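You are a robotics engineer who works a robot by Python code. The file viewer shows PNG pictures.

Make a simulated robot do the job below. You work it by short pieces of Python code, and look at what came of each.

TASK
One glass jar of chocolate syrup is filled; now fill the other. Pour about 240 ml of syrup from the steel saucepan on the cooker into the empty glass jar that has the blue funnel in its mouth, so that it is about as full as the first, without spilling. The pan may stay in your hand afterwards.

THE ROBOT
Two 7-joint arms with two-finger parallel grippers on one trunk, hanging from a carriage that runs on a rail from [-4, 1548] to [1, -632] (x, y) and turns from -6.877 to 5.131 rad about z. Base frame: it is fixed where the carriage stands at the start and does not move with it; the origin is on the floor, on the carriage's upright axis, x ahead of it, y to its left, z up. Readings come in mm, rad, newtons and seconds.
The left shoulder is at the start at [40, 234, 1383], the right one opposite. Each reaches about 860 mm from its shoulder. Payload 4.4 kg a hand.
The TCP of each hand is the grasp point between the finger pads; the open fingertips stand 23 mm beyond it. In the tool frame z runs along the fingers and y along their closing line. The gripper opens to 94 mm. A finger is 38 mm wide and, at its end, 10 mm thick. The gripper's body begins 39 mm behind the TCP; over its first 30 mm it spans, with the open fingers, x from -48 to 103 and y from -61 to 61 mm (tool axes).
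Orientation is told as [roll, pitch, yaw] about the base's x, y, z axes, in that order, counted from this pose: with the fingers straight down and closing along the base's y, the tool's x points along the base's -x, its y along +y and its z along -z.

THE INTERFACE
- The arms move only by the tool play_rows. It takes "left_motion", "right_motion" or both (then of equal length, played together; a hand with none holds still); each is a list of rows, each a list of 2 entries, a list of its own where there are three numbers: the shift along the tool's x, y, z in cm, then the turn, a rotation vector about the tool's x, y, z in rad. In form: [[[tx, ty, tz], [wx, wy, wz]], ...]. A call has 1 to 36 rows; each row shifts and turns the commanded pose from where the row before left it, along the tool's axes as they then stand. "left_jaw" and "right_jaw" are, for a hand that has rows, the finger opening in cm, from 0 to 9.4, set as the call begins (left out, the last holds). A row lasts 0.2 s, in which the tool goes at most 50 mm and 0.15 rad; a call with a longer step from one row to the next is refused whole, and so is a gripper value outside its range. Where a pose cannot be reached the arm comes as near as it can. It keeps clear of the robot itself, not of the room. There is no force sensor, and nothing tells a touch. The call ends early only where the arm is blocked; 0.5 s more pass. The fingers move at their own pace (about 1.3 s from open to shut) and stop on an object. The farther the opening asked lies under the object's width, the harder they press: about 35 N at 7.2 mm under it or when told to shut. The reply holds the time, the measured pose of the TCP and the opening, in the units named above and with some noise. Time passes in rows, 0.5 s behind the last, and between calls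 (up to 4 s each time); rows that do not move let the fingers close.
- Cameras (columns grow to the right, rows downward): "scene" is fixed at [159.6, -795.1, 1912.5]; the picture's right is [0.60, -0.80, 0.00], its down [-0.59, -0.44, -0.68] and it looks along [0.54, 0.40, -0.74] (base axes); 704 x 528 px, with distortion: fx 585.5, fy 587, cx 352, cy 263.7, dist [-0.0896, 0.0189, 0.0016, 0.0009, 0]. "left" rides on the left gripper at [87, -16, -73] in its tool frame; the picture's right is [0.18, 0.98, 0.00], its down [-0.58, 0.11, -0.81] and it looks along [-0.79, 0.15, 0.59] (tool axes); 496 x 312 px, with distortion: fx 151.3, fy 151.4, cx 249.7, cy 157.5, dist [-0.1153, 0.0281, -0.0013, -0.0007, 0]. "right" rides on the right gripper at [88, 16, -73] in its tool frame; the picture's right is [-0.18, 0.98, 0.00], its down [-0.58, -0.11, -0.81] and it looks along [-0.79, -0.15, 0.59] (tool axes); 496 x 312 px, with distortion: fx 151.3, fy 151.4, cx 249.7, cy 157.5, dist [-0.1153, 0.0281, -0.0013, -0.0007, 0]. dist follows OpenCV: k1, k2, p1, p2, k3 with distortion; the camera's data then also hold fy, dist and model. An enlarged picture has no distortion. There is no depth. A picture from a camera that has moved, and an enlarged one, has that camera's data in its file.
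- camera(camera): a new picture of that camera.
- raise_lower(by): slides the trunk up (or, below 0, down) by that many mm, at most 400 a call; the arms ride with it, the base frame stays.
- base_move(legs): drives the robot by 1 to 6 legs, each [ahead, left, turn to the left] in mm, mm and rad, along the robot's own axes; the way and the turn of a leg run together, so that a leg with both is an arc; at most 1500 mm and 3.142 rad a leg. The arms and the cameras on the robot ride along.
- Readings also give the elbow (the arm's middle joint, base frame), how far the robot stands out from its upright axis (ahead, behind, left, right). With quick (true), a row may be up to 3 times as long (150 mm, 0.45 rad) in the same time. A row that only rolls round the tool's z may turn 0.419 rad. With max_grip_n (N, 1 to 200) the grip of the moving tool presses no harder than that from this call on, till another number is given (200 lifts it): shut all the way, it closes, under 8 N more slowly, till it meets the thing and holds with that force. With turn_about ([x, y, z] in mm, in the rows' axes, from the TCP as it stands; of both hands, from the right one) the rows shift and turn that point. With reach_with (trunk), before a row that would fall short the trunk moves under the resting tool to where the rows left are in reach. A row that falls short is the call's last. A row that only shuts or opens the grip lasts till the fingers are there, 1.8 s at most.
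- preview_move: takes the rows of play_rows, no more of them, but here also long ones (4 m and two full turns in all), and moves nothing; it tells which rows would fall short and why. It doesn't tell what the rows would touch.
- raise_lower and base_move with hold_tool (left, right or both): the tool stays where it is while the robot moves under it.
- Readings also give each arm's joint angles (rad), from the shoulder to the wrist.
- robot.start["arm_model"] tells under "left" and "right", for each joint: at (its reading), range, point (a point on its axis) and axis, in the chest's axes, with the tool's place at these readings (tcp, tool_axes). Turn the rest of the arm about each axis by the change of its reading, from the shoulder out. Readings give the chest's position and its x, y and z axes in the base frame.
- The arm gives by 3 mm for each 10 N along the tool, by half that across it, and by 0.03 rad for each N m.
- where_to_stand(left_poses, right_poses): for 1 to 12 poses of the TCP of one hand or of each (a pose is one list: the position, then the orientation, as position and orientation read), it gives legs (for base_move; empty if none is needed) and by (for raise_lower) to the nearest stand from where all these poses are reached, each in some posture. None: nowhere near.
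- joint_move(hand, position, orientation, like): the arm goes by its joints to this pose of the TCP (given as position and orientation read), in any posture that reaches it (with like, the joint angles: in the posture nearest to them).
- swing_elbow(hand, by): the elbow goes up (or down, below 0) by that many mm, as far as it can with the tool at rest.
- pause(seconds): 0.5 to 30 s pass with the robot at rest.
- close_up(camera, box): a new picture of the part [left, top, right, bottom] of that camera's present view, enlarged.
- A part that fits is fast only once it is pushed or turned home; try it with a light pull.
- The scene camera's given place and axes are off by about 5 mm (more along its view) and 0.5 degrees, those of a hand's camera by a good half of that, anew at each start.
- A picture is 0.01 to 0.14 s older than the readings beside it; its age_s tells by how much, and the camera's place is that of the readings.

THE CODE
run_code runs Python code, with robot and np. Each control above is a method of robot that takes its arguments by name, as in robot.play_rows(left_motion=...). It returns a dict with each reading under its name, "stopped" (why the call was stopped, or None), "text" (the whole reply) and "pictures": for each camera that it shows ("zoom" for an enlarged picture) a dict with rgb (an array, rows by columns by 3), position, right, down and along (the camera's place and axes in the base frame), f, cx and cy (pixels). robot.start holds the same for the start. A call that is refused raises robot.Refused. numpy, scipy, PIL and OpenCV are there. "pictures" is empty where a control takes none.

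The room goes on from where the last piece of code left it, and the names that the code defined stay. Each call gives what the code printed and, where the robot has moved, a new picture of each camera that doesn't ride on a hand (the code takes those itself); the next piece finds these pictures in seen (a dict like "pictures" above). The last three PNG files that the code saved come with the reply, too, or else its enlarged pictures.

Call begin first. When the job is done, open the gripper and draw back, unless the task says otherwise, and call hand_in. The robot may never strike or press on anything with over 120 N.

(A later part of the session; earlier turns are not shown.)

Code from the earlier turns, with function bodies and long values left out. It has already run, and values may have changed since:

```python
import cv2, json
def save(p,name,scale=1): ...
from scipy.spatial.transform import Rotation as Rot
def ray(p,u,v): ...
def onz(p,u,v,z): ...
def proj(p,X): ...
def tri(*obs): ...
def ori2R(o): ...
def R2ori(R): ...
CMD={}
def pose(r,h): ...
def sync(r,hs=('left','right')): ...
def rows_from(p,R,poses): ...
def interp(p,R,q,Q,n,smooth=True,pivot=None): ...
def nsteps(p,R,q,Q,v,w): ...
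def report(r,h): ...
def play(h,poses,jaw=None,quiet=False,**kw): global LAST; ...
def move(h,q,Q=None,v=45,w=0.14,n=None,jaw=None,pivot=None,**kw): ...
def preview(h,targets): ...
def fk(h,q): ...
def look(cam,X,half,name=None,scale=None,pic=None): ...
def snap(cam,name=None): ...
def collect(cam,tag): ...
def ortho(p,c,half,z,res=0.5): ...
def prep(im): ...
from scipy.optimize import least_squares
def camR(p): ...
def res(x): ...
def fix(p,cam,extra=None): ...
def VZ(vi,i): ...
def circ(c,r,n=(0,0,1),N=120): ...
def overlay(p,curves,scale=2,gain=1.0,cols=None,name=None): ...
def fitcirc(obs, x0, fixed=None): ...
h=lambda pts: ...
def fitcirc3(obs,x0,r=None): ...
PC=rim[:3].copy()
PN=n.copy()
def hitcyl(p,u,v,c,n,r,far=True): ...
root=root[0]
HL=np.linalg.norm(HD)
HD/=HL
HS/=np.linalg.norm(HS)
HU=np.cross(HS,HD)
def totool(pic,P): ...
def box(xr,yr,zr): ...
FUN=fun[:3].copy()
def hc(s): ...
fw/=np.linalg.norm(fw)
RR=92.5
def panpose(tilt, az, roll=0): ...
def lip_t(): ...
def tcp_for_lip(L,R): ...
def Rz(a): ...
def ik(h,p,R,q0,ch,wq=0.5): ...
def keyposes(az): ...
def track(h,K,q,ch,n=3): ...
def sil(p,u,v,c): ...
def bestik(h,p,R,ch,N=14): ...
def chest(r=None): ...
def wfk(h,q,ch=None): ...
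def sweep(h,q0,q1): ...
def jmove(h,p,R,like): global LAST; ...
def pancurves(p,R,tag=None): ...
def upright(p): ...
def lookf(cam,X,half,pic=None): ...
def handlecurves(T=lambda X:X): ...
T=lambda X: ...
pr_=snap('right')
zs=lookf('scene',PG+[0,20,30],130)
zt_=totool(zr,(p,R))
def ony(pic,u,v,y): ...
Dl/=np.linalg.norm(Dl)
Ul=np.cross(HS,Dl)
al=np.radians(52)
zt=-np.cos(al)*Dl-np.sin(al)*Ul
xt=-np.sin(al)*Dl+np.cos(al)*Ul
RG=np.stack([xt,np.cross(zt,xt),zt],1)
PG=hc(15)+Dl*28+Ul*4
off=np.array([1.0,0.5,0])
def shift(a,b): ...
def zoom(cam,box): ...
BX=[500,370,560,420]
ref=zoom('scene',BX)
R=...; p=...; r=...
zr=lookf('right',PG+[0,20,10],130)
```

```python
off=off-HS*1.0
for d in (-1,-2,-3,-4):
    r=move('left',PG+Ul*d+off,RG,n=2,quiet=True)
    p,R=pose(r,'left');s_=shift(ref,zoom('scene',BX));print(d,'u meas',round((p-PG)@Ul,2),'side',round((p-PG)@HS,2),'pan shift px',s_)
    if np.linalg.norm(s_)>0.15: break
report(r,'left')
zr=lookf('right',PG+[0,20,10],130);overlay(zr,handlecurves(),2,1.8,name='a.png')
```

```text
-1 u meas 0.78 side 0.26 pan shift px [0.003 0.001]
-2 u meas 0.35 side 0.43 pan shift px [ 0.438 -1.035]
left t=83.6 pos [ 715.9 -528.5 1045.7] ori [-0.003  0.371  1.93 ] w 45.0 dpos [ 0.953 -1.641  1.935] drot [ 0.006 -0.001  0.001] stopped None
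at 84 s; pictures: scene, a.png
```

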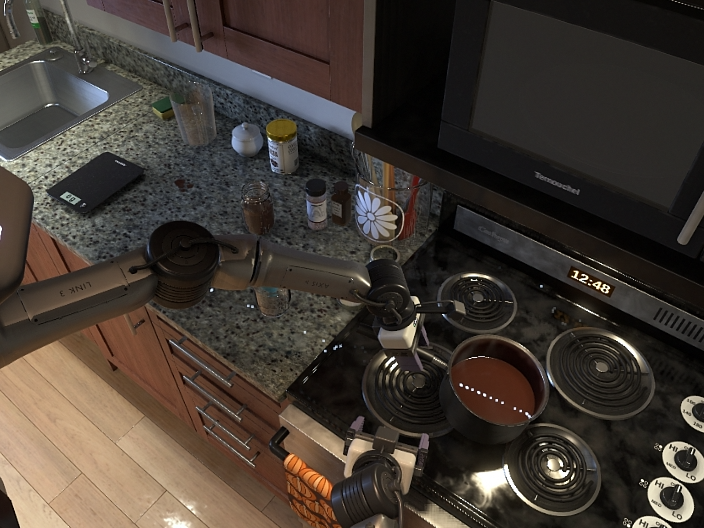

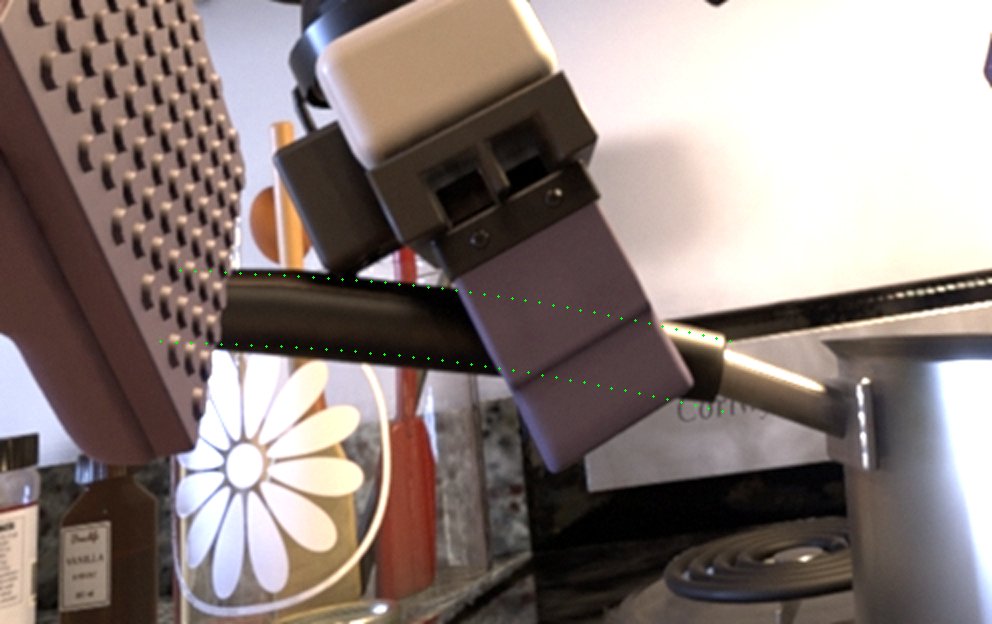

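```python
r=play('left',[CMD['left']]*6,jaw=0.0)
print('pan shift',shift(ref,zoom('scene',BX)))
GP=pose(r,'left');GCMD=CMD['left']
pl_=snap('left','a.png')
LB=[200,20,310,100]
gref=zoom('left',LB);save(gref,'b.png',2)
zr=lookf('right',PG+[0,-60,-10],230);overlay(zr,handlecurves()+[circ(PC,RR,PN)],2,1.5,name='c.png')
```

```text
left t=85.6 pos [ 715.  -528.2 1043.6] ori [-0.003  0.372  1.924] w 21.0 dpos [ 0.053 -1.341 -0.165] drot [ 0.005 -0.001 -0.005] stopped None
pan shift [-0.901 -0.237]
at 86 s; pictures: scene, a.png, b.png, c.png
```

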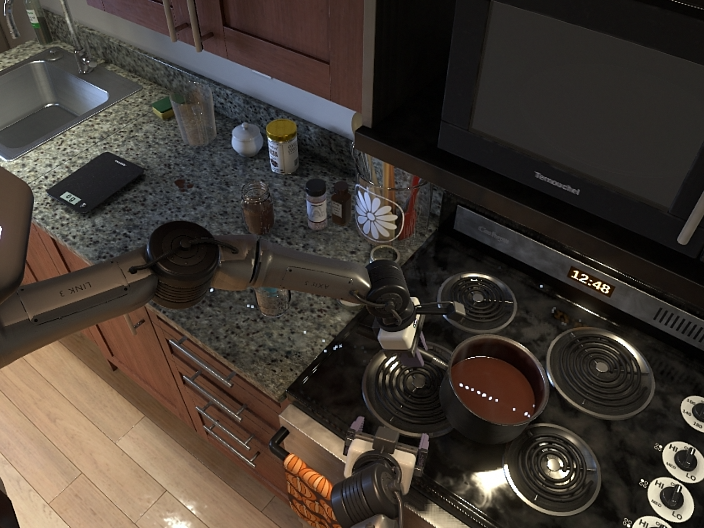

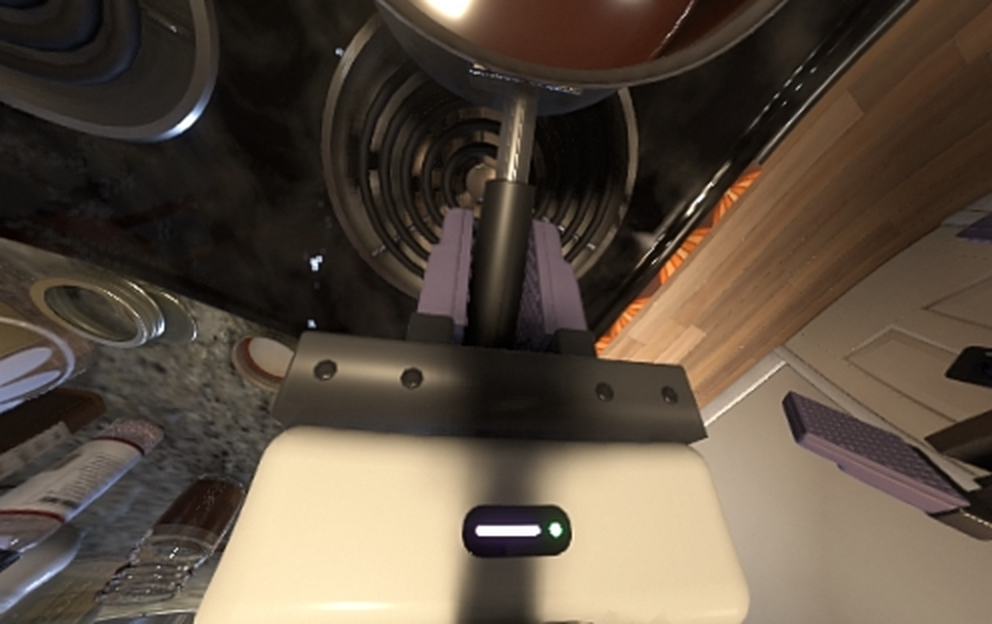

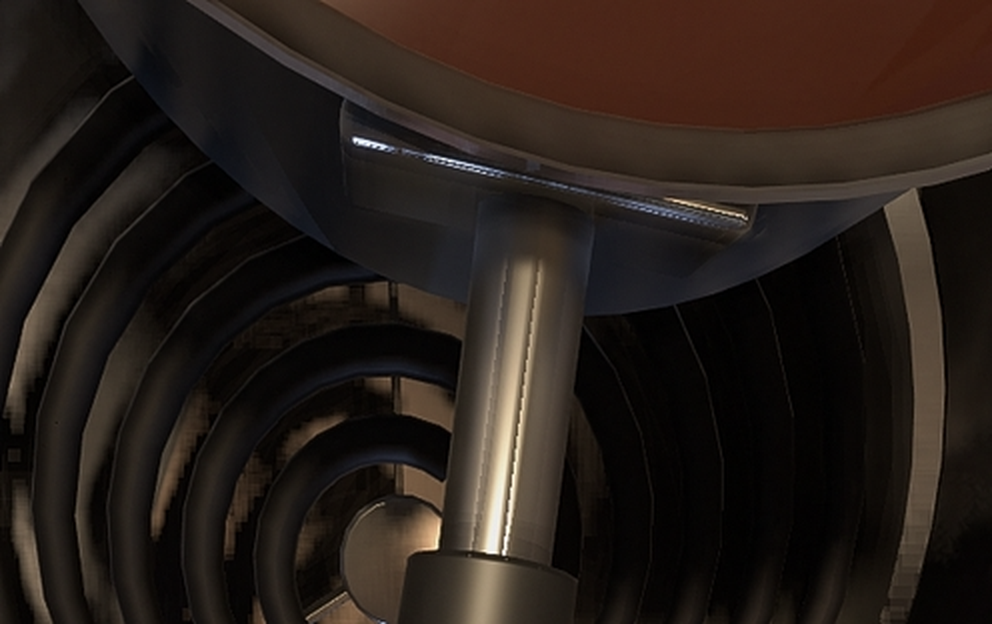

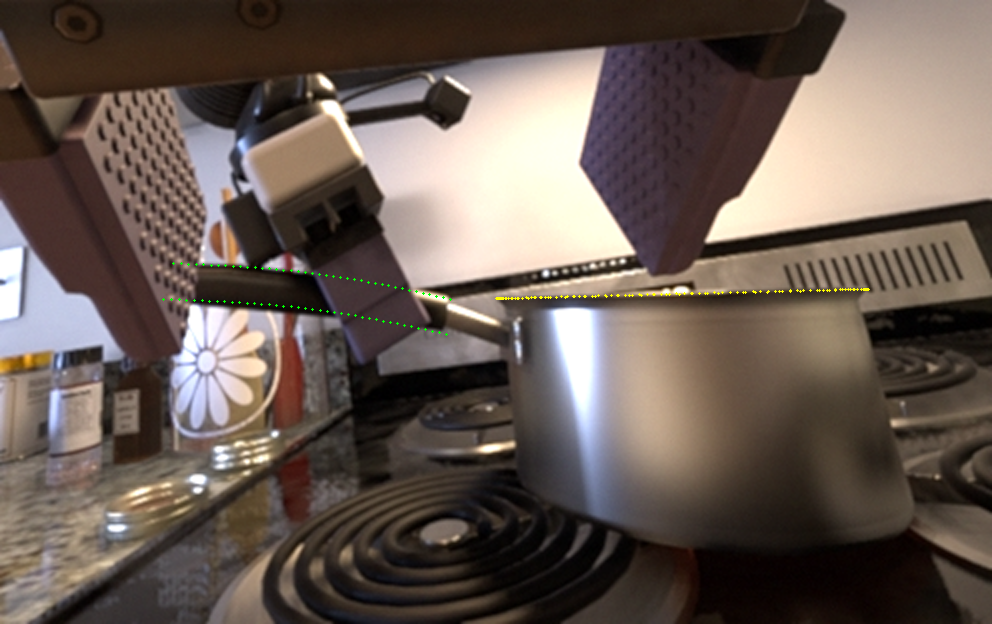

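```python
PAN=dict(c=GP[1].T@(PC-GP[0]),n=GP[1].T@PN,f=GP[1].T@fw);print(PAN)
p0,R0_=CMD['left']
Rup=Rot.from_rotvec(-HS*0.05).as_matrix()
print('far lip dz from pitch',((Rup-np.eye(3))@(R0_@lip_t()))[2])
r=move('left',p0+[0,0,20],Rup@R0_,n=12)
g=zoom('left',LB);save(g,'b.png',2)
P=pose(r,'left')
zr=lookf('right',PG+[0,-60,-10],230);overlay(zr,pancurves(*P),2,1.5,name='c.png')
```

```text
{'c': array([142.655,   1.244,  79.031]), 'n': array([ 0.476, -0.006, -0.879]), 'f': array([ 0.879, -0.005,  0.476])}
far lip dz from pitch 12.712503218039112
left t=88.2 pos [ 712.7 -527.  1059.9] ori [-0.007  0.394  1.93 ] w 21.0 dpos [-2.247 -0.141 -3.865] drot [0.033 0.005 0.002] stopped None
at 88 s; pictures: scene, b.png, c.png
```

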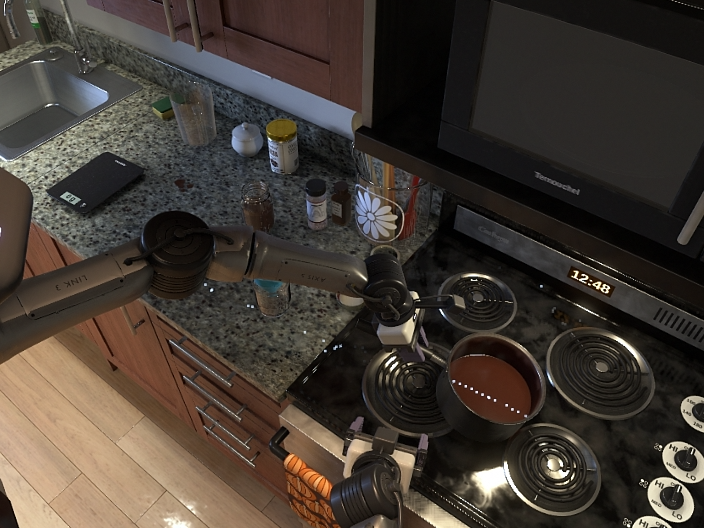

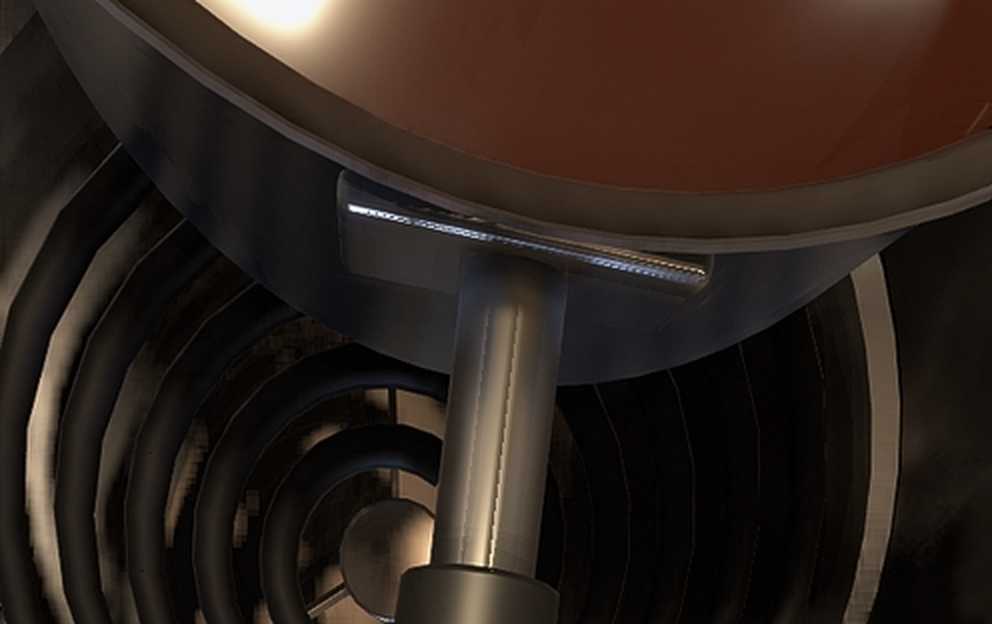

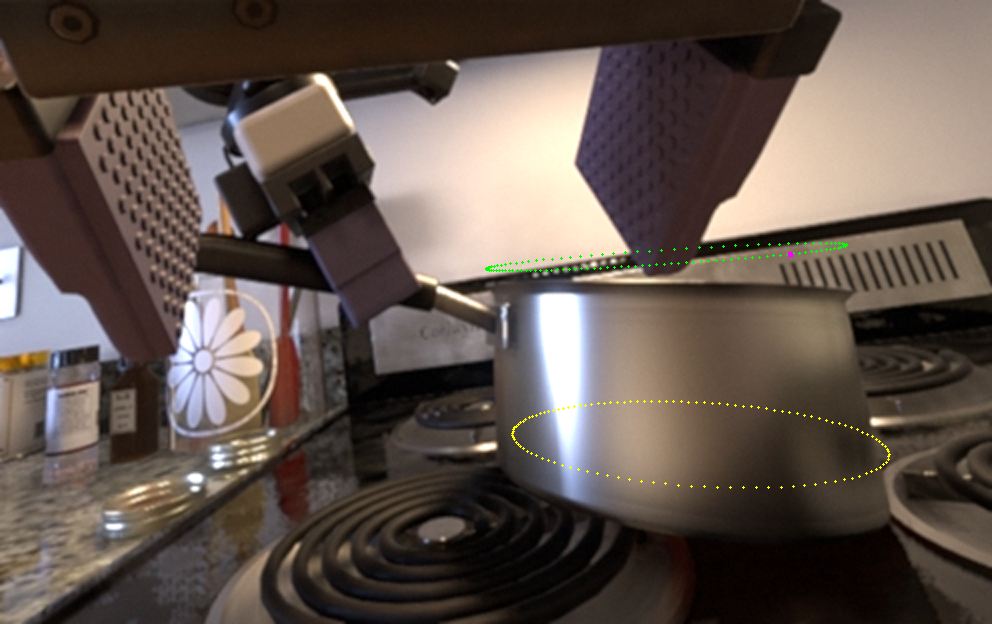

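```python
ds=[]
for i in range(4):
    r=robot.pause(seconds=0.5);LAST=r;report(r,'left')
g2_=zoom('left',LB)
def crop(p,b): return {'rgb':p['rgb'][b[1]:b[3],b[0]:b[2]]}
print('shift in hand cam',shift(crop(g,(150,70,380,160)),crop(g2_,(150,70,380,160))))
zr=lookf('right',[775,-690,930],130);overlay(zr,[],2,2.5,name='c.png')
zs=lookf('scene',[750,-650,990],170);overlay(zs,[circ(PC,RR,PN)],1,1.5,name='a.png')
zr2=lookf('right',PG+[0,10,20],110);overlay(zr2,[],2,1.8,name='b.png')
```

```text
left t=88.7 pos [ 712.9 -527.  1060.1] ori [-0.007  0.394  1.93 ] w 21.0 dpos [-2.047 -0.141 -3.665] drot [0.033 0.005 0.002] stopped None
left t=89.2 pos [ 712.8 -526.9 1060. ] ori [-0.005  0.395  1.929] w 21.0 dpos [-2.147 -0.041 -3.765] drot [0.031 0.007 0.001] stopped None
left t=89.7 pos [ 712.8 -526.9 1060. ] ori [-0.005  0.395  1.929] w 21.0 dpos [-2.147 -0.041 -3.765] drot [0.031 0.007 0.001] stopped None
left t=90.2 pos [ 712.8 -526.9 1060. ] ori [-0.005  0.395  1.929] w 21.0 dpos [-2.147 -0.041 -3.765] drot [0.031 0.007 0.001] stopped None
shift in hand cam [-0.058  0.617]
at 90 s; pictures: scene, c.png, a.png, b.png
```

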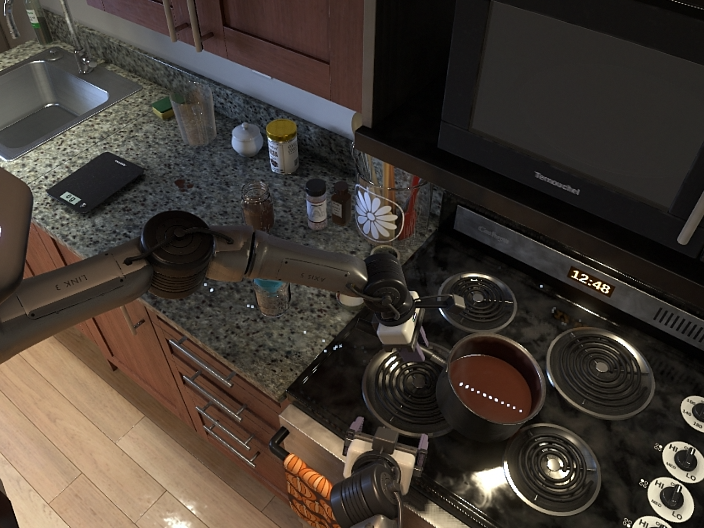

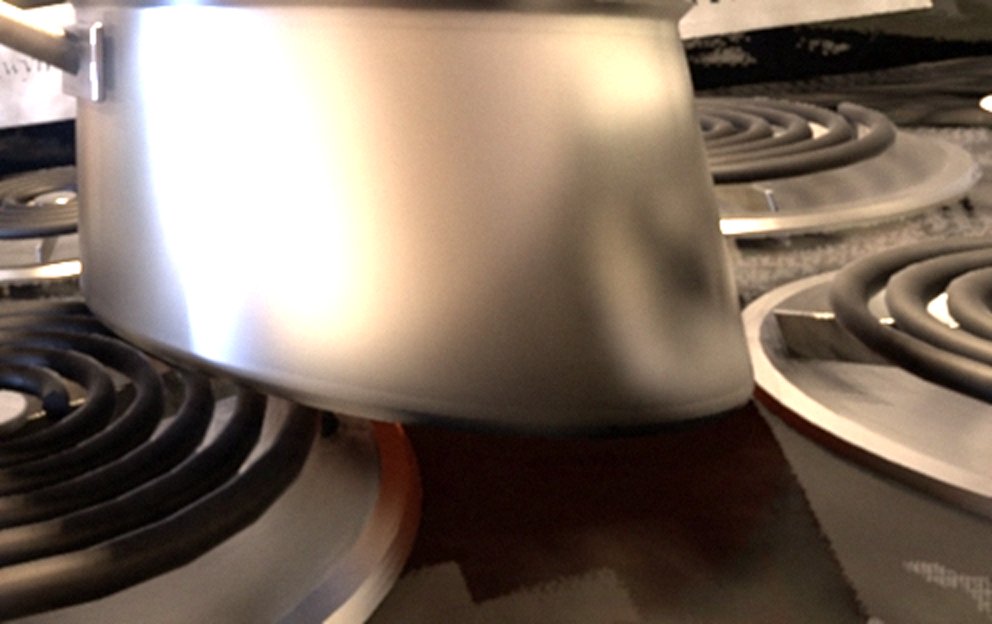

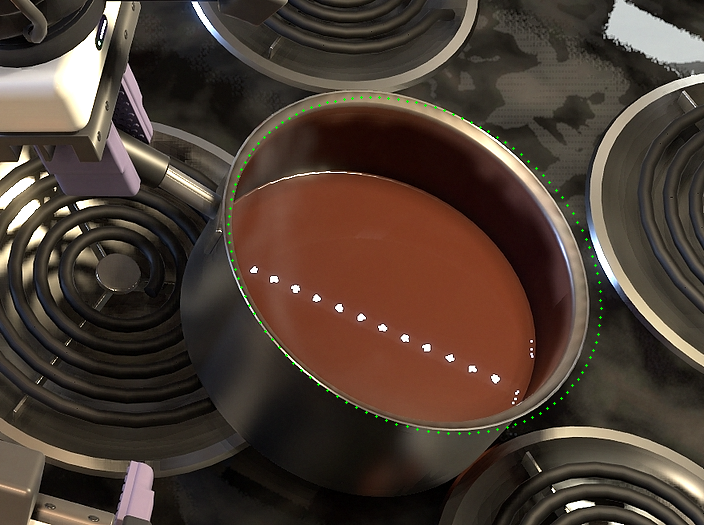

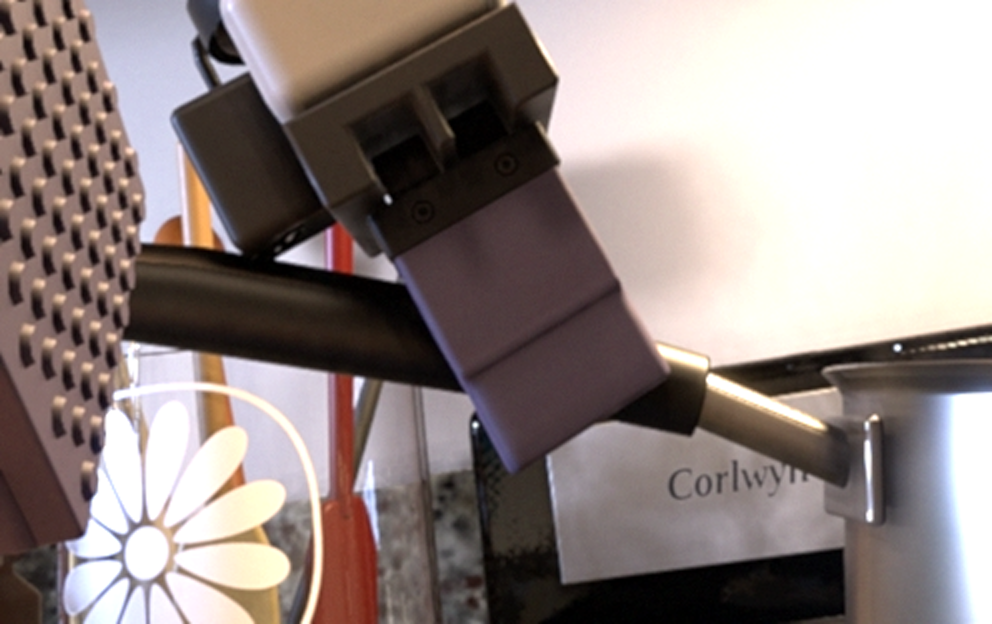

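```python
def edgefit(pics,c,n,r=RR,win=4.0,iters=3,verbose=False,fixr=True,arc=None):
    # refine rim circle by strongest edge near projected curve (outer edge)
    x=np.r_[c,n[0]/n[2]*100,n[1]/n[2]*100]
    for it in range(iters):
        nn=np.array([x[3]/100,x[4]/100,1]);obs=[]
        for p in pics:
            G=cv2.GaussianBlur(cv2.cvtColor(p['rgb'],cv2.COLOR_RGB2GRAY).astype(np.float32),(0,0),0.8)
            P=circ(x[:3],r,nn,73);uv=proj(p,P);s=p['f']/np.linalg.norm(x[:3]-p['position']);ctr=uv[:-1].mean(0)
            for i in range(72):
                t=uv[i+1]-uv[i-1 if i else 71];t/=np.linalg.norm(t);m=np.array([t[1],-t[0]])
                if m@(uv[i]-ctr)<0:m=-m
                k=np.arange(-win*s,win*s,0.25);pts=uv[i]+np.outer(k,m)
                if pts.min()<2 or pts[:,0].max()>G.shape[1]-3 or pts[:,1].max()>G.shape[0]-3: continue
                v=cv2.remap(G,pts[None,:,0].astype(np.float32),pts[None,:,1].astype(np.float32),cv2.INTER_LINEAR)[0]
                gr=np.abs(np.gradient(v));j=np.argmax(gr)
                if gr[j]<0.7: continue
                obs.append((p,i,pts[j],m,s))
        def f(x):
            P=circ(x[:3],r,np.array([x[3]/100,x[4]/100,1]),73);U={id(p):proj(p,P) for p in pics}
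            return np.array([(U[id(p)][i]-q)@m/s for p,i,q,m,s in obs])
        so=least_squares(f,x,loss='cauchy',f_scale=0.4);x=so.x;win=max(1.5,win*0.6)
    nn=np.array([x[3]/100,x[4]/100,1]);return x[:3],nn/np.linalg.norm(nn),np.median(np.abs(so.fun))
zr3=lookf('right',[765,-675,990],150)
c1,n1,e=edgefit([zs,zr3],PC+[-2,7,5],PN+[0.02,-0.06,0]);print(c1,n1,e,np.degrees(np.arccos(n1[2])))
def farbottom(c,n):
    d=np.array([n[0],n[1],0]);d/=np.linalg.norm(d);f=d-n*(d@n);f/=np.linalg.norm(f);return c-n*88+f*80
print(farbottom(PC,PN),farbottom(c1,n1))
overlay(zs,[circ(c1,RR,n1)],1,1.5,name='a.png');overlay(zr3,[circ(c1,RR,n1)],2,1.5,name='b.png')
```

```text
[ 767.394 -676.371 1026.053] [ 0.064 -0.176  0.982] 0.3391307405927243 10.820501096435207
[ 795.152 -743.84   924.567] [ 788.581 -734.699  924.599]
at 90 s; pictures: a.png, b.png
```

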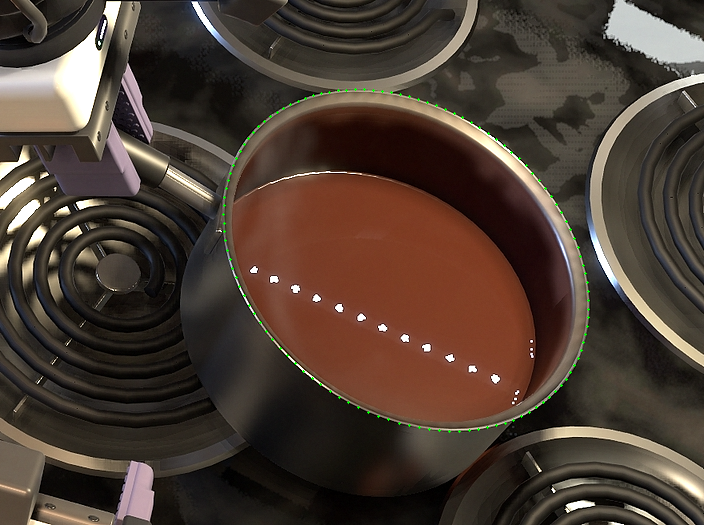

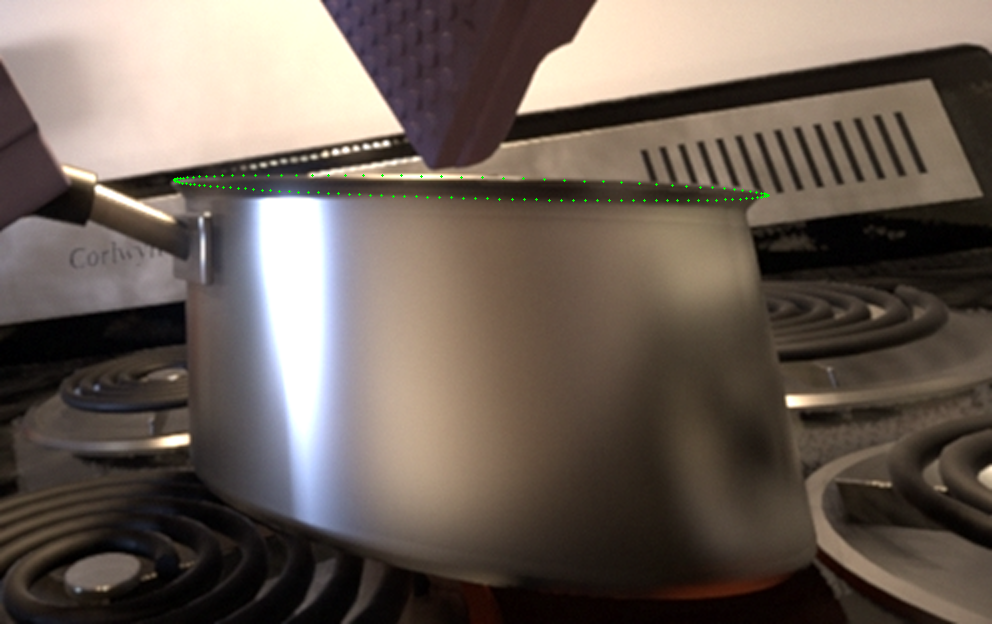

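```python
def frame(n,f):
    f=f-n*(f@n);f/=np.linalg.norm(f);return np.stack([f,np.cross(n,f),n],1)
F0=frame(PN,fw);F1=frame(n1,fw)
Ph,Rh=pose(LAST,'left')
dR=F0@F1.T
q=PC+dR@(Ph-c1);Q=dR@Rh
print(q,R2ori(Q))
r=move('left',q+[0,1.3,0.5],Q,n=12)
r=play('left',[CMD['left']]*5,jaw=5.0)
r=move('left',CMD['left'][0]+Ul*70,v=15)
zs=lookf('scene',[750,-650,990],170);zr3=lookf('right',[765,-675,990],150)
c1,n1,e=edgefit([zs,zr3],PC,PN);print(c1,n1,e,np.degrees(np.arccos(n1[2])),PC,PN)
overlay(zs,[circ(c1,RR,n1)]+handlecurves(),1,1.5,name='a.png')
zr2=lookf('right',root,70);overlay(zr2,handlecurves(),2,1.8,name='b.png')
zl=lookf('left',root+HD*10,90);overlay(zl,[np.array([hc(s)+HS*d for s in np.linspace(0,HL,40) for d in (-11,0,11)])],2,1.8,name='c.png')
```

```text
[ 714.75  -528.978 1045.468] [-0.     0.459  1.931]
left t=92.7 pos [ 713.8 -528.2 1049.2] ori [-0.008  0.452  1.925] w 21.0 dpos [-0.95  -0.522  3.232] drot [ 0.009 -0.004 -0.003] stopped None
left t=94.7 pos [ 715.9 -527.7 1048.4] ori [-0.002  0.461  1.928] w 50.0 dpos [ 1.15  -0.022  2.432] drot [-0.001 -0.002 -0.003] stopped None
left t=96.8 pos [ 722.  -547.1 1113.1] ori [0.001 0.463 1.929] w 50.0 dpos [ 0.284 -0.892 -0.011] drot [-0.004 -0.    -0.003] stopped None
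[ 771.143 -679.477 1023.017] [ 0.043 -0.13   0.991] 0.33349129761266016 7.876188697469246 [ 769.962 -680.196 1021.823] [ 0.046 -0.116  0.992]
at 97 s; pictures: scene, a.png, b.png, c.png
```

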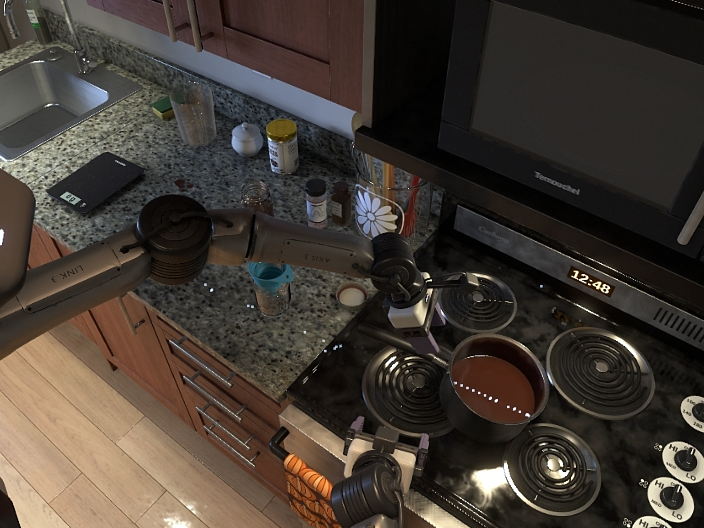

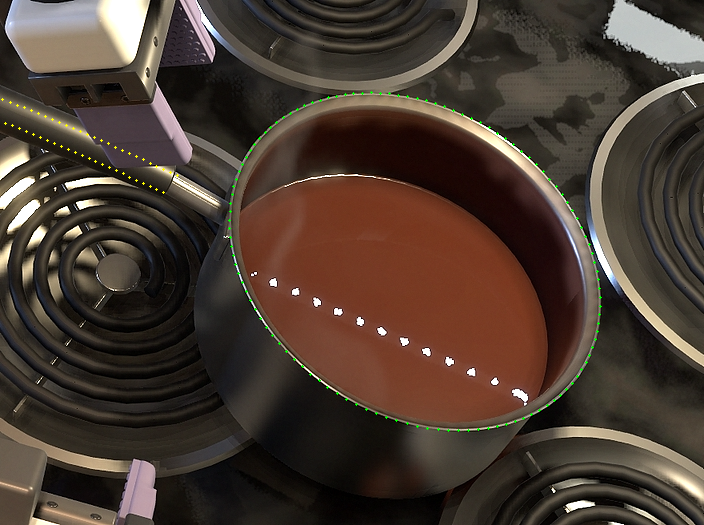

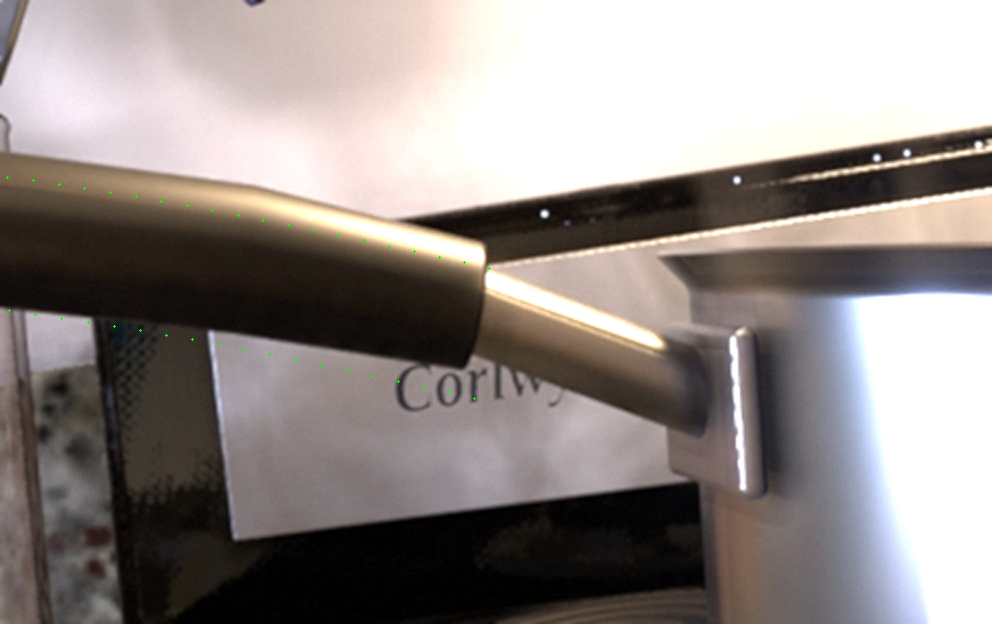

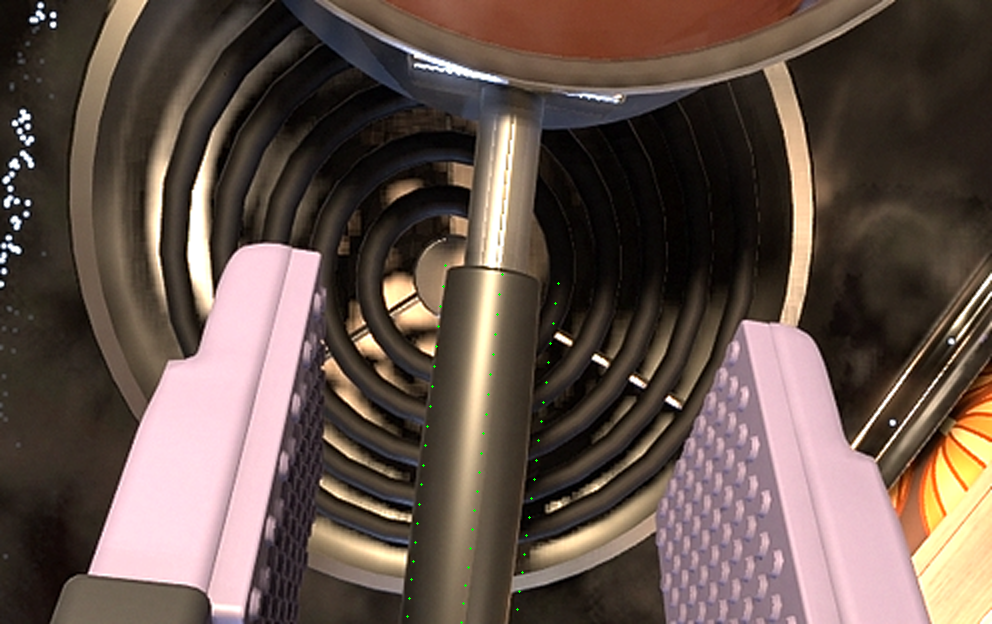

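```python
rootn=tri((zr2,478/2,306/2),(zl,494/2,277/2));print(rootn,root)
rootn=rootn[0]
def onplane(p,u,v,c,n):
    o,d=ray(p,u,v);return o+d*((c-o)@n)/(d@n)
prof={}
for nm,(u,v) in dict(t0=(486,243),t1=(380,217),t2=(255,186),t3=(130,168),t4=(0,152),b0=(468,367),b1=(350,349),b2=(230,331),b3=(100,317),b4=(0,305),sb0=(474,357),sb1=(580,394),sb2=(690,436),st0=(490,268),st1=(670,330),rim=(660,256),plate_t=(668,324),plate_b=(668,470),wall=(703,600)).items():
    X=onplane(zr2,u/2,v/2,rootn,HS);prof[nm]=X;print(nm,round((X-rootn)@HD,1),round((X-rootn)@HU,1))
```

```text
(array([ 730.538, -564.325, 1032.281]), [np.float64(0.34526007924339414), np.float64(0.345260079243417)]) [ 729.103 -564.838 1028.725]
t0 -0.6 9.0
t1 15.6 10.7
t2 34.7 12.8
t3 53.4 13.0
t4 72.6 12.9
b0 0.3 -8.5
b1 17.8 -8.0
b2 35.5 -7.6
b3 54.4 -7.9
b4 68.9 -8.0
sb0 -0.5 -7.0
sb1 -16.6 -10.3
sb2 -33.5 -14.1
st0 -1.6 5.6
st1 -29.5 0.1
rim -27.2 10.4
plate_t -29.1 0.9
plate_b -30.5 -19.0
wall -36.8 -35.6
at 97 s; pictures: none, as the robot has not moved
```

```python
PC,PN=c1.copy(),n1.copy()
a_=np.radians(3.6);D2=HD*np.cos(a_)+HU*np.sin(a_);U2=np.cross(HS,D2)
be=np.radians(56)
zt=-np.cos(be)*D2+np.sin(be)*HS;xt=-np.sin(be)*D2-np.cos(be)*HS;RB=np.stack([xt,np.cross(zt,xt),zt],1)
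PB=rootn+HD*7+HU*0.9-HS*3
print(PB,R2ori(RB),RB,'wrist',PB-162*zt)
fw=-(HD-PN*(HD@PN));fw/=np.linalg.norm(fw)
PAN=dict(c=RB.T@(PC-PB),n=RB.T@PN,f=RB.T@fw);print(PAN)
def keyposes(az):
    K=[(PB-RB[:,2]*90,RB),(PB,RB),(PB+[-40,0,80],RB)]
    R=panpose(5,az);K+=[(np.array([580,-370,1200.]),R),(np.array([580,-130,1200.]),R),(np.array([610,30,1200.]),R)]
    for t in (25,38,52,58):
        R=panpose(t,az);K.append((tcp_for_lip(FUN+[0,0,35]-15*np.array([np.cos(np.radians(az)),np.sin(np.radians(az)),0]),R),R))
    return K
K=keyposes(-69)
for p,R in K: print(p.round(0),(p-162*R[:,2]).round(0),(p+R@[87,-16,-73]).round(0))
print(LAST['left_joint angles'])
S=bestik('left',PB,RB,chest(),30)
for m,q,el in S[::2]:
    o=track('left',K,q,chest(),2);print(q.round(2),round(m,2),el.round(0),'path err',round(max(a[1] for a in o),1),'margin',round(min(a[2] for a in o),2))
```

```text
[ 725.44  -559.289 1035.013] [-1.38  -0.274  1.311] [[-0.248 -0.115  0.962]
 [-0.93   0.305 -0.203]
 [-0.271 -0.945 -0.182]] wrist [ 569.595 -526.392 1064.574]
{'c': array([103.736, -30.622,  70.562]), 'n': array([-0.157, -0.981, -0.113]), 'f': array([ 0.814, -0.194,  0.548])}
[ 639. -541. 1051.] [ 483. -508. 1081.] [ 549. -612. 1056.]
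[ 725. -559. 1035.] [ 570. -526. 1065.] [ 636. -630. 1040.]
[ 685. -559. 1115.] [ 530. -526. 1145.] [ 596. -630. 1120.]
[ 580. -370. 1200.] [ 424. -337. 1226.] [ 491. -441. 1207.]
[ 580. -130. 1200.] [ 424.  -97. 1226.] [ 491. -201. 1207.]
[ 610.   30. 1200.] [ 454.   63. 1226.] [ 521.  -41. 1207.]
[ 632.   23. 1164.] [ 480.   42. 1218.] [ 542.  -49. 1159.]
[ 641.   -1. 1208.] [ 494.    6. 1277.] [ 551.  -71. 1195.]
[ 654.  -36. 1247.] [ 514.  -46. 1328.] [ 562. -102. 1227.]
[ 661.  -53. 1261.] [ 524.  -72. 1346.] [ 568. -117. 1237.]
[1.506, 0.204, -1.904, 0.817, -1.189, 0.843, -0.41]
[ 0.89  0.12 -1.22  0.94  2.51  0.85 -0.15] 0.35 [ 399. -262. 1154.] path err 29.1 margin 0.0
[ 0.67 -0.05 -0.59  0.94 -0.98 -0.61  2.65] 0.35 [ 338. -299. 1105.] path err 0.0 margin 0.27
[ 0.68 -0.04 -0.62  0.94 -0.96 -0.62  2.67] 0.33 [ 340. -297. 1106.] path err 0.0 margin 0.27
[ 0.66 -0.07 -0.55  0.94 -1.   -0.59  2.63] 0.33 [ 333. -304. 1103.] path err 0.0 margin 0.27
[ 1.32  0.05 -2.25  0.94 -0.03 -1.01 -2.7 ] 0.3 [ 449. -301. 1269.] path err 3.2 margin 0.0
[ 1.32  0.05 -2.24  0.94 -0.03 -1.01 -2.71] 0.3 [ 449. -301. 1269.] path err 3.2 margin 0.0
[ 1.31  0.06 -2.22  0.94 -0.05 -1.01 -2.72] 0.28 [ 449. -299. 1266.] path err 3.2 margin 0.0
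[ 0.59 -0.23 -0.18  0.94  1.94  0.41 -0.69] 0.17 [ 300. -345. 1098.] path err 29.1 margin 0.0
at 97 s; pictures: none, as the robot has not moved
```

```python
seeds=[np.array([0.89,0.12,-1.22,0.94,2.51,0.85,-0.15]),np.array([0.9,0.1,-1.2,0.94,-0.6,-0.8,2.9]),np.array([1.32,0.05,-2.25,0.94,-0.03,-1.01,-2.7])]
res_=[]
for az in (-69,-50):
  K=keyposes(az)
  for hd,yb in [(-0.3,-400),(-0.3,-500),(0,-500),(0,-600),(-0.6,-400),(-0.6,-300)]:
    for dz in (0,-100):
      for si,sd in enumerate(seeds):
        ch=(np.array([0,yb,1383.+dz]),Rz(hd))
        o=track('left',K,sd,ch,2)
        res_.append((az,hd,yb,dz,si,max(a[1] for a in o),min(a[2] for a in o),o))
for r_ in sorted([r_ for r_ in res_ if r_[5]<1],key=lambda a:-a[6])[:14]: print(r_[:5],round(r_[6],2))
for r_ in res_:
    if r_[:4]==(-69,-0.3,-400,0):
        print(r_[:5])
        for a in r_[7]: print(a[0].round(2),round(a[1],1),round(a[2],2),a[3].round(0))
```

```text
(-69, 0, -600, -100, 1) 0.36
(-50, 0, -600, -100, 1) 0.35
(-69, 0, -500, -100, 1) 0.35
(-50, 0, -500, -100, 1) 0.35
(-50, 0, -600, 0, 1) 0.34
(-50, -0.3, -500, 0, 1) 0.28
(-69, -0.3, -400, 0, 1) 0.27
(-69, 0, -600, 0, 1) 0.26
(-69, 0, -500, 0, 1) 0.25
(-50, 0, -500, 0, 1) 0.25
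(-50, -0.3, -400, 0, 1) 0.24
(-50, -0.3, -500, -100, 1) 0.18
(-69, -0.3, -400, -100, 1) 0.17
(-69, -0.3, -500, 0, 1) 0.17
(-69, -0.3, -400, 0, 0)
[ 0.73  0.25 -1.16  1.39  2.51  1.08 -0.34] 0.0 0.35 [ 370. -203. 1115.]
[ 0.86  0.1  -1.15  0.92  2.47  0.82 -0.18] 0.0 0.4 [ 391. -266. 1149.]
[ 0.74  0.14 -0.91  1.32  2.55  0.97 -0.6 ] 0.0 0.31 [ 371. -241. 1121.]
[ 0.38  0.51 -0.59  2.17  2.77  1.18 -0.9 ] 0.0 0.09 [ 299.  -71. 1082.]
[ 0.38  1.5  -0.87  2.24  2.69  0.85  0.07] 0.0 0.17 [ 253.  156. 1343.]
[ 0.4   1.75 -1.05  1.92  2.15  0.58  0.84] 0.0 0.6 [ 217.  169. 1425.]
[ 0.07  1.68 -0.67  1.87  2.6   0.48  0.13] 0.0 0.26 [ 240.  163. 1405.]
[-0.57  2.25 -0.38  1.95  2.65  0.71  0.51] 0.0 0.21 [ 335.   54. 1559.]
[-0.62  2.57 -0.4   1.99  2.86  0.66  0.46] 4.9 0.0 [ 363.  -43. 1617.]
[-0.59  2.57 -0.39  1.97  2.86  0.59  0.37] 29.4 0.0 [ 356.  -41. 1623.]
(-69, -0.3, -400, 0, 1)
[ 0.61  0.18 -0.95  1.39 -0.72 -0.98  2.66] 0.0 0.34 [ 337. -215. 1087.]
[ 0.69 -0.04 -0.65  0.92 -0.96 -0.63  2.7 ] 0.0 0.31 [ 342. -296. 1110.]
[ 0.63  0.02 -0.67  1.32 -0.69 -0.86  2.36] 0.0 0.42 [ 334. -269. 1094.]
[ 0.34  0.45 -0.53  2.18 -0.37 -1.15  2.16] 0.0 0.34 [ 285.  -86. 1068.]
[-0.24  0.95  0.11  2.24 -0.   -0.7   2.3 ] 0.0 0.27 [ 178.  110. 1165.]
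[-0.65  1.12  0.54  1.92  0.23 -0.23  2.31] 0.0 0.5 [ 142.  161. 1248.]
[-0.61  1.29  0.35  1.87  0.14 -0.38  2.24] 0.0 0.55 [ 186.  167. 1289.]
[-0.71  1.45  0.48  1.95  0.34 -0.61  2.05] 0.0 0.44 [ 218.  169. 1341.]
[-0.7   1.65  0.49  2.    0.48 -0.84  1.93] 0.0 0.45 [ 265.  153. 1399.]
[-0.71  1.76  0.49  2.    0.54 -0.92  1.92] 0.0 0.45 [ 288.  138. 1430.]
(-69, -0.3, -400, 0, 2)
[ 1.4   0.15 -2.26  1.39 -0.03 -1.34 -2.71] 0.0 0.29 [ 466. -266. 1300.]
[ 1.31  0.04 -2.25  0.92 -0.03 -1.   -2.7 ] 0.0 0.3 [ 447. -302. 1268.]
[ 1.54  0.12 -2.28  1.32  0.1  -1.21 -2.74] 0.0 0.26 [ 471. -279. 1350.]
[ 1.75  0.66 -2.33  2.18 -0.1  -1.53 -2.77] 0.0 0.23 [ 464.  -75. 1418.]
[ 1.71  1.5  -2.26  2.24 -0.49 -0.9  -2.96] 0.0 0.05 [ 268.  152. 1371.]
[ 1.54  1.74 -2.01  1.92 -0.88 -0.41 -2.57] 0.0 0.44 [ 185.  180. 1371.]
[-0.23  1.74 -0.44  1.87 -0.62 -0.53 -2.86] 0.0 0.14 [ 255.  155. 1427.]
[-0.55  2.23 -0.37  1.95 -0.47 -0.69 -2.67] 0.0 0.34 [ 331.   60. 1555.]
[-0.59  2.52 -0.37  2.   -0.19 -0.65 -2.8 ] 0.0 0.04 [ 357.  -28. 1614.]
[-0.58  2.57 -0.32  1.99 -0.02 -0.61 -3.  ] 3.4 0.0 [ 356.  -43. 1624.]
at 97 s; pictures: none, as the robot has not moved
```

```python
move('right',[430,-700,1130.],ori2R([0,-0.7,0.35]))
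move('right',[420,-850,1130.],ori2R([0,-0.7,0.6]))
move('left',CMD['left'][0]+[-20,10,60])
move('left',[560,-470,1250.])
PL2=np.array([580,-500,1230.])
qL,e,m,el=ik('left',PL2,RB,np.array([0.6,0.2,-0.7,1.8,-0.5,-1.0,2.3]),chest(),0.05);print(qL,e,m,el,LAST['left_joint angles']);sweep('left',LAST['left_joint angles'],qL)
print(LAST['right_elbow'])
```

```text
right t=98.5 pos [ 430.  -700.  1129.9] ori [-0.003 -0.702  0.349] w 93.9 dpos [ 0.   0.  -0.1] drot [-0.001 -0.003 -0.003] stopped None
right t=100.3 pos [ 420.2 -850.2 1130.1] ori [ 0.003 -0.702  0.594] w 93.9 dpos [ 0.2 -0.2  0.1] drot [ 0.003 -0.    -0.004] stopped None
left t=101.2 pos [ 701.8 -535.8 1172.7] ori [-0.001  0.463  1.929] w 50.0 dpos [ 0.084  0.408 -0.411] drot [-0.003 -0.002 -0.002] stopped None
left t=103.1 pos [ 561.2 -470.8 1249.7] ori [-0.003  0.459  1.933] w 50.0 dpos [ 1.2 -0.8 -0.3] drot [ 0.001 -0.002  0.003] stopped None
[ 0.525  0.136 -0.665  1.975 -0.512 -1.279  2.048] 0.00011363344104994287 0.5379013843035994 [ 316.506 -219.965 1074.449] [1.95, 0.595, -2.054, 1.829, -1.456, 0.801, 0.281]
left sweep [ 317. -686. 1074.] [ 602. -102. 1493.]
[25.1, -997.5, 1312.2]
at 103 s; pictures: scene
```

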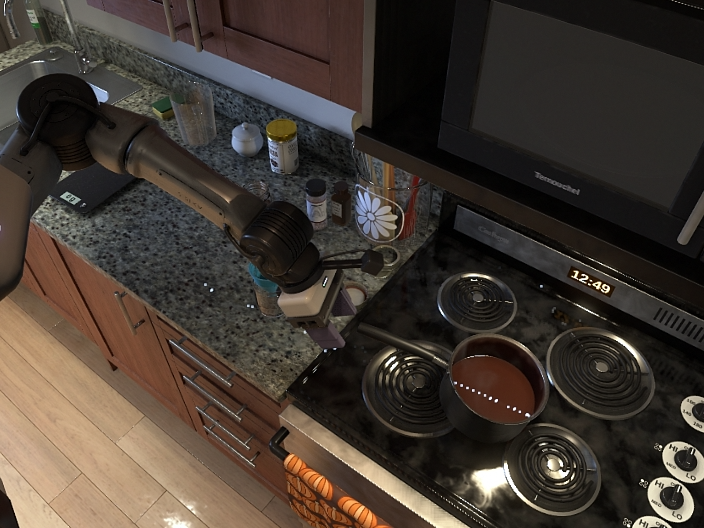

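```python
jmove('left',PL2,RB,qL)
K=keyposes(-69)
preview('left',K[:3]+K[3:])
for p,R in K[3:]:
    r=move('left',p,R,v=35,w=0.08,quiet=True);print(np.array(r['left_joint angles']),r['left_elbow'],r['chest position'],pose(r,'left')[0]-p,r['stopped'])
overlay(fix(snap('scene'),'scene'),pancurves(*pose(LAST,'left')),1.5,name='a.png')
pl_=snap('left');overlay(fix(pl_,'left'),pancurves(*pose(LAST,'left')),2,name='b.png')
```

```text
left t=106.8 pos [ 580.7 -499.2 1230.1] ori [-1.382 -0.274  1.307] w 50.0 dpos [0.7 0.8 0.1] drot [-0.    -0.002 -0.004] stopped None
[1.038, 0.466, -1.304, 1.979, -0.243, -1.534, 2.667] [1.4, -399.1, 1382.1]
every row is in reach
[ 0.773  0.789 -1.121  2.18  -0.323 -1.346  2.7  ] [380.7, -13.8, 1190.3] [-0.5, -400.2, 1384.5] [-0.8 -1.4  1. ] None
[-0.225  1.335 -0.152  2.241 -0.33  -0.775  2.946] [224.6, 156.3, 1284.2] [0.3, -398.9, 1382.9] [ 0.2 -0.4 -0.7] None
[-0.74   1.168  0.565  1.916 -0.007 -0.216  2.592] [147.8, 169.9, 1267.1] [-0.0, -398.7, 1381.8] [ 0.6  0.6 -0.5] None
[-0.74   1.361  0.405  1.876 -0.045 -0.389  2.508] [198.9, 169.6, 1315.3] [-0.0, -398.9, 1381.8] [-0.101  0.064 -0.899] None
[-0.869  1.471  0.611  1.957  0.305 -0.602  2.11 ] [224.0, 168.2, 1351.0] [0.1, -398.7, 1382.3] [-0.496 -0.102 -1.437] None
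[-0.84   1.627  0.648  1.998  0.49  -0.852  1.904] [263.7, 154.7, 1390.7] [-0.0, -398.7, 1382.3] [-0.924 -0.38  -0.201] None
[-0.831  1.721  0.644  2.     0.541 -0.946  1.869] [283.0, 142.0, 1414.1] [0.1, -398.7, 1382.3] [-0.708  0.131 -0.29 ] None
at 118 s; pictures: scene, a.png, b.png
```

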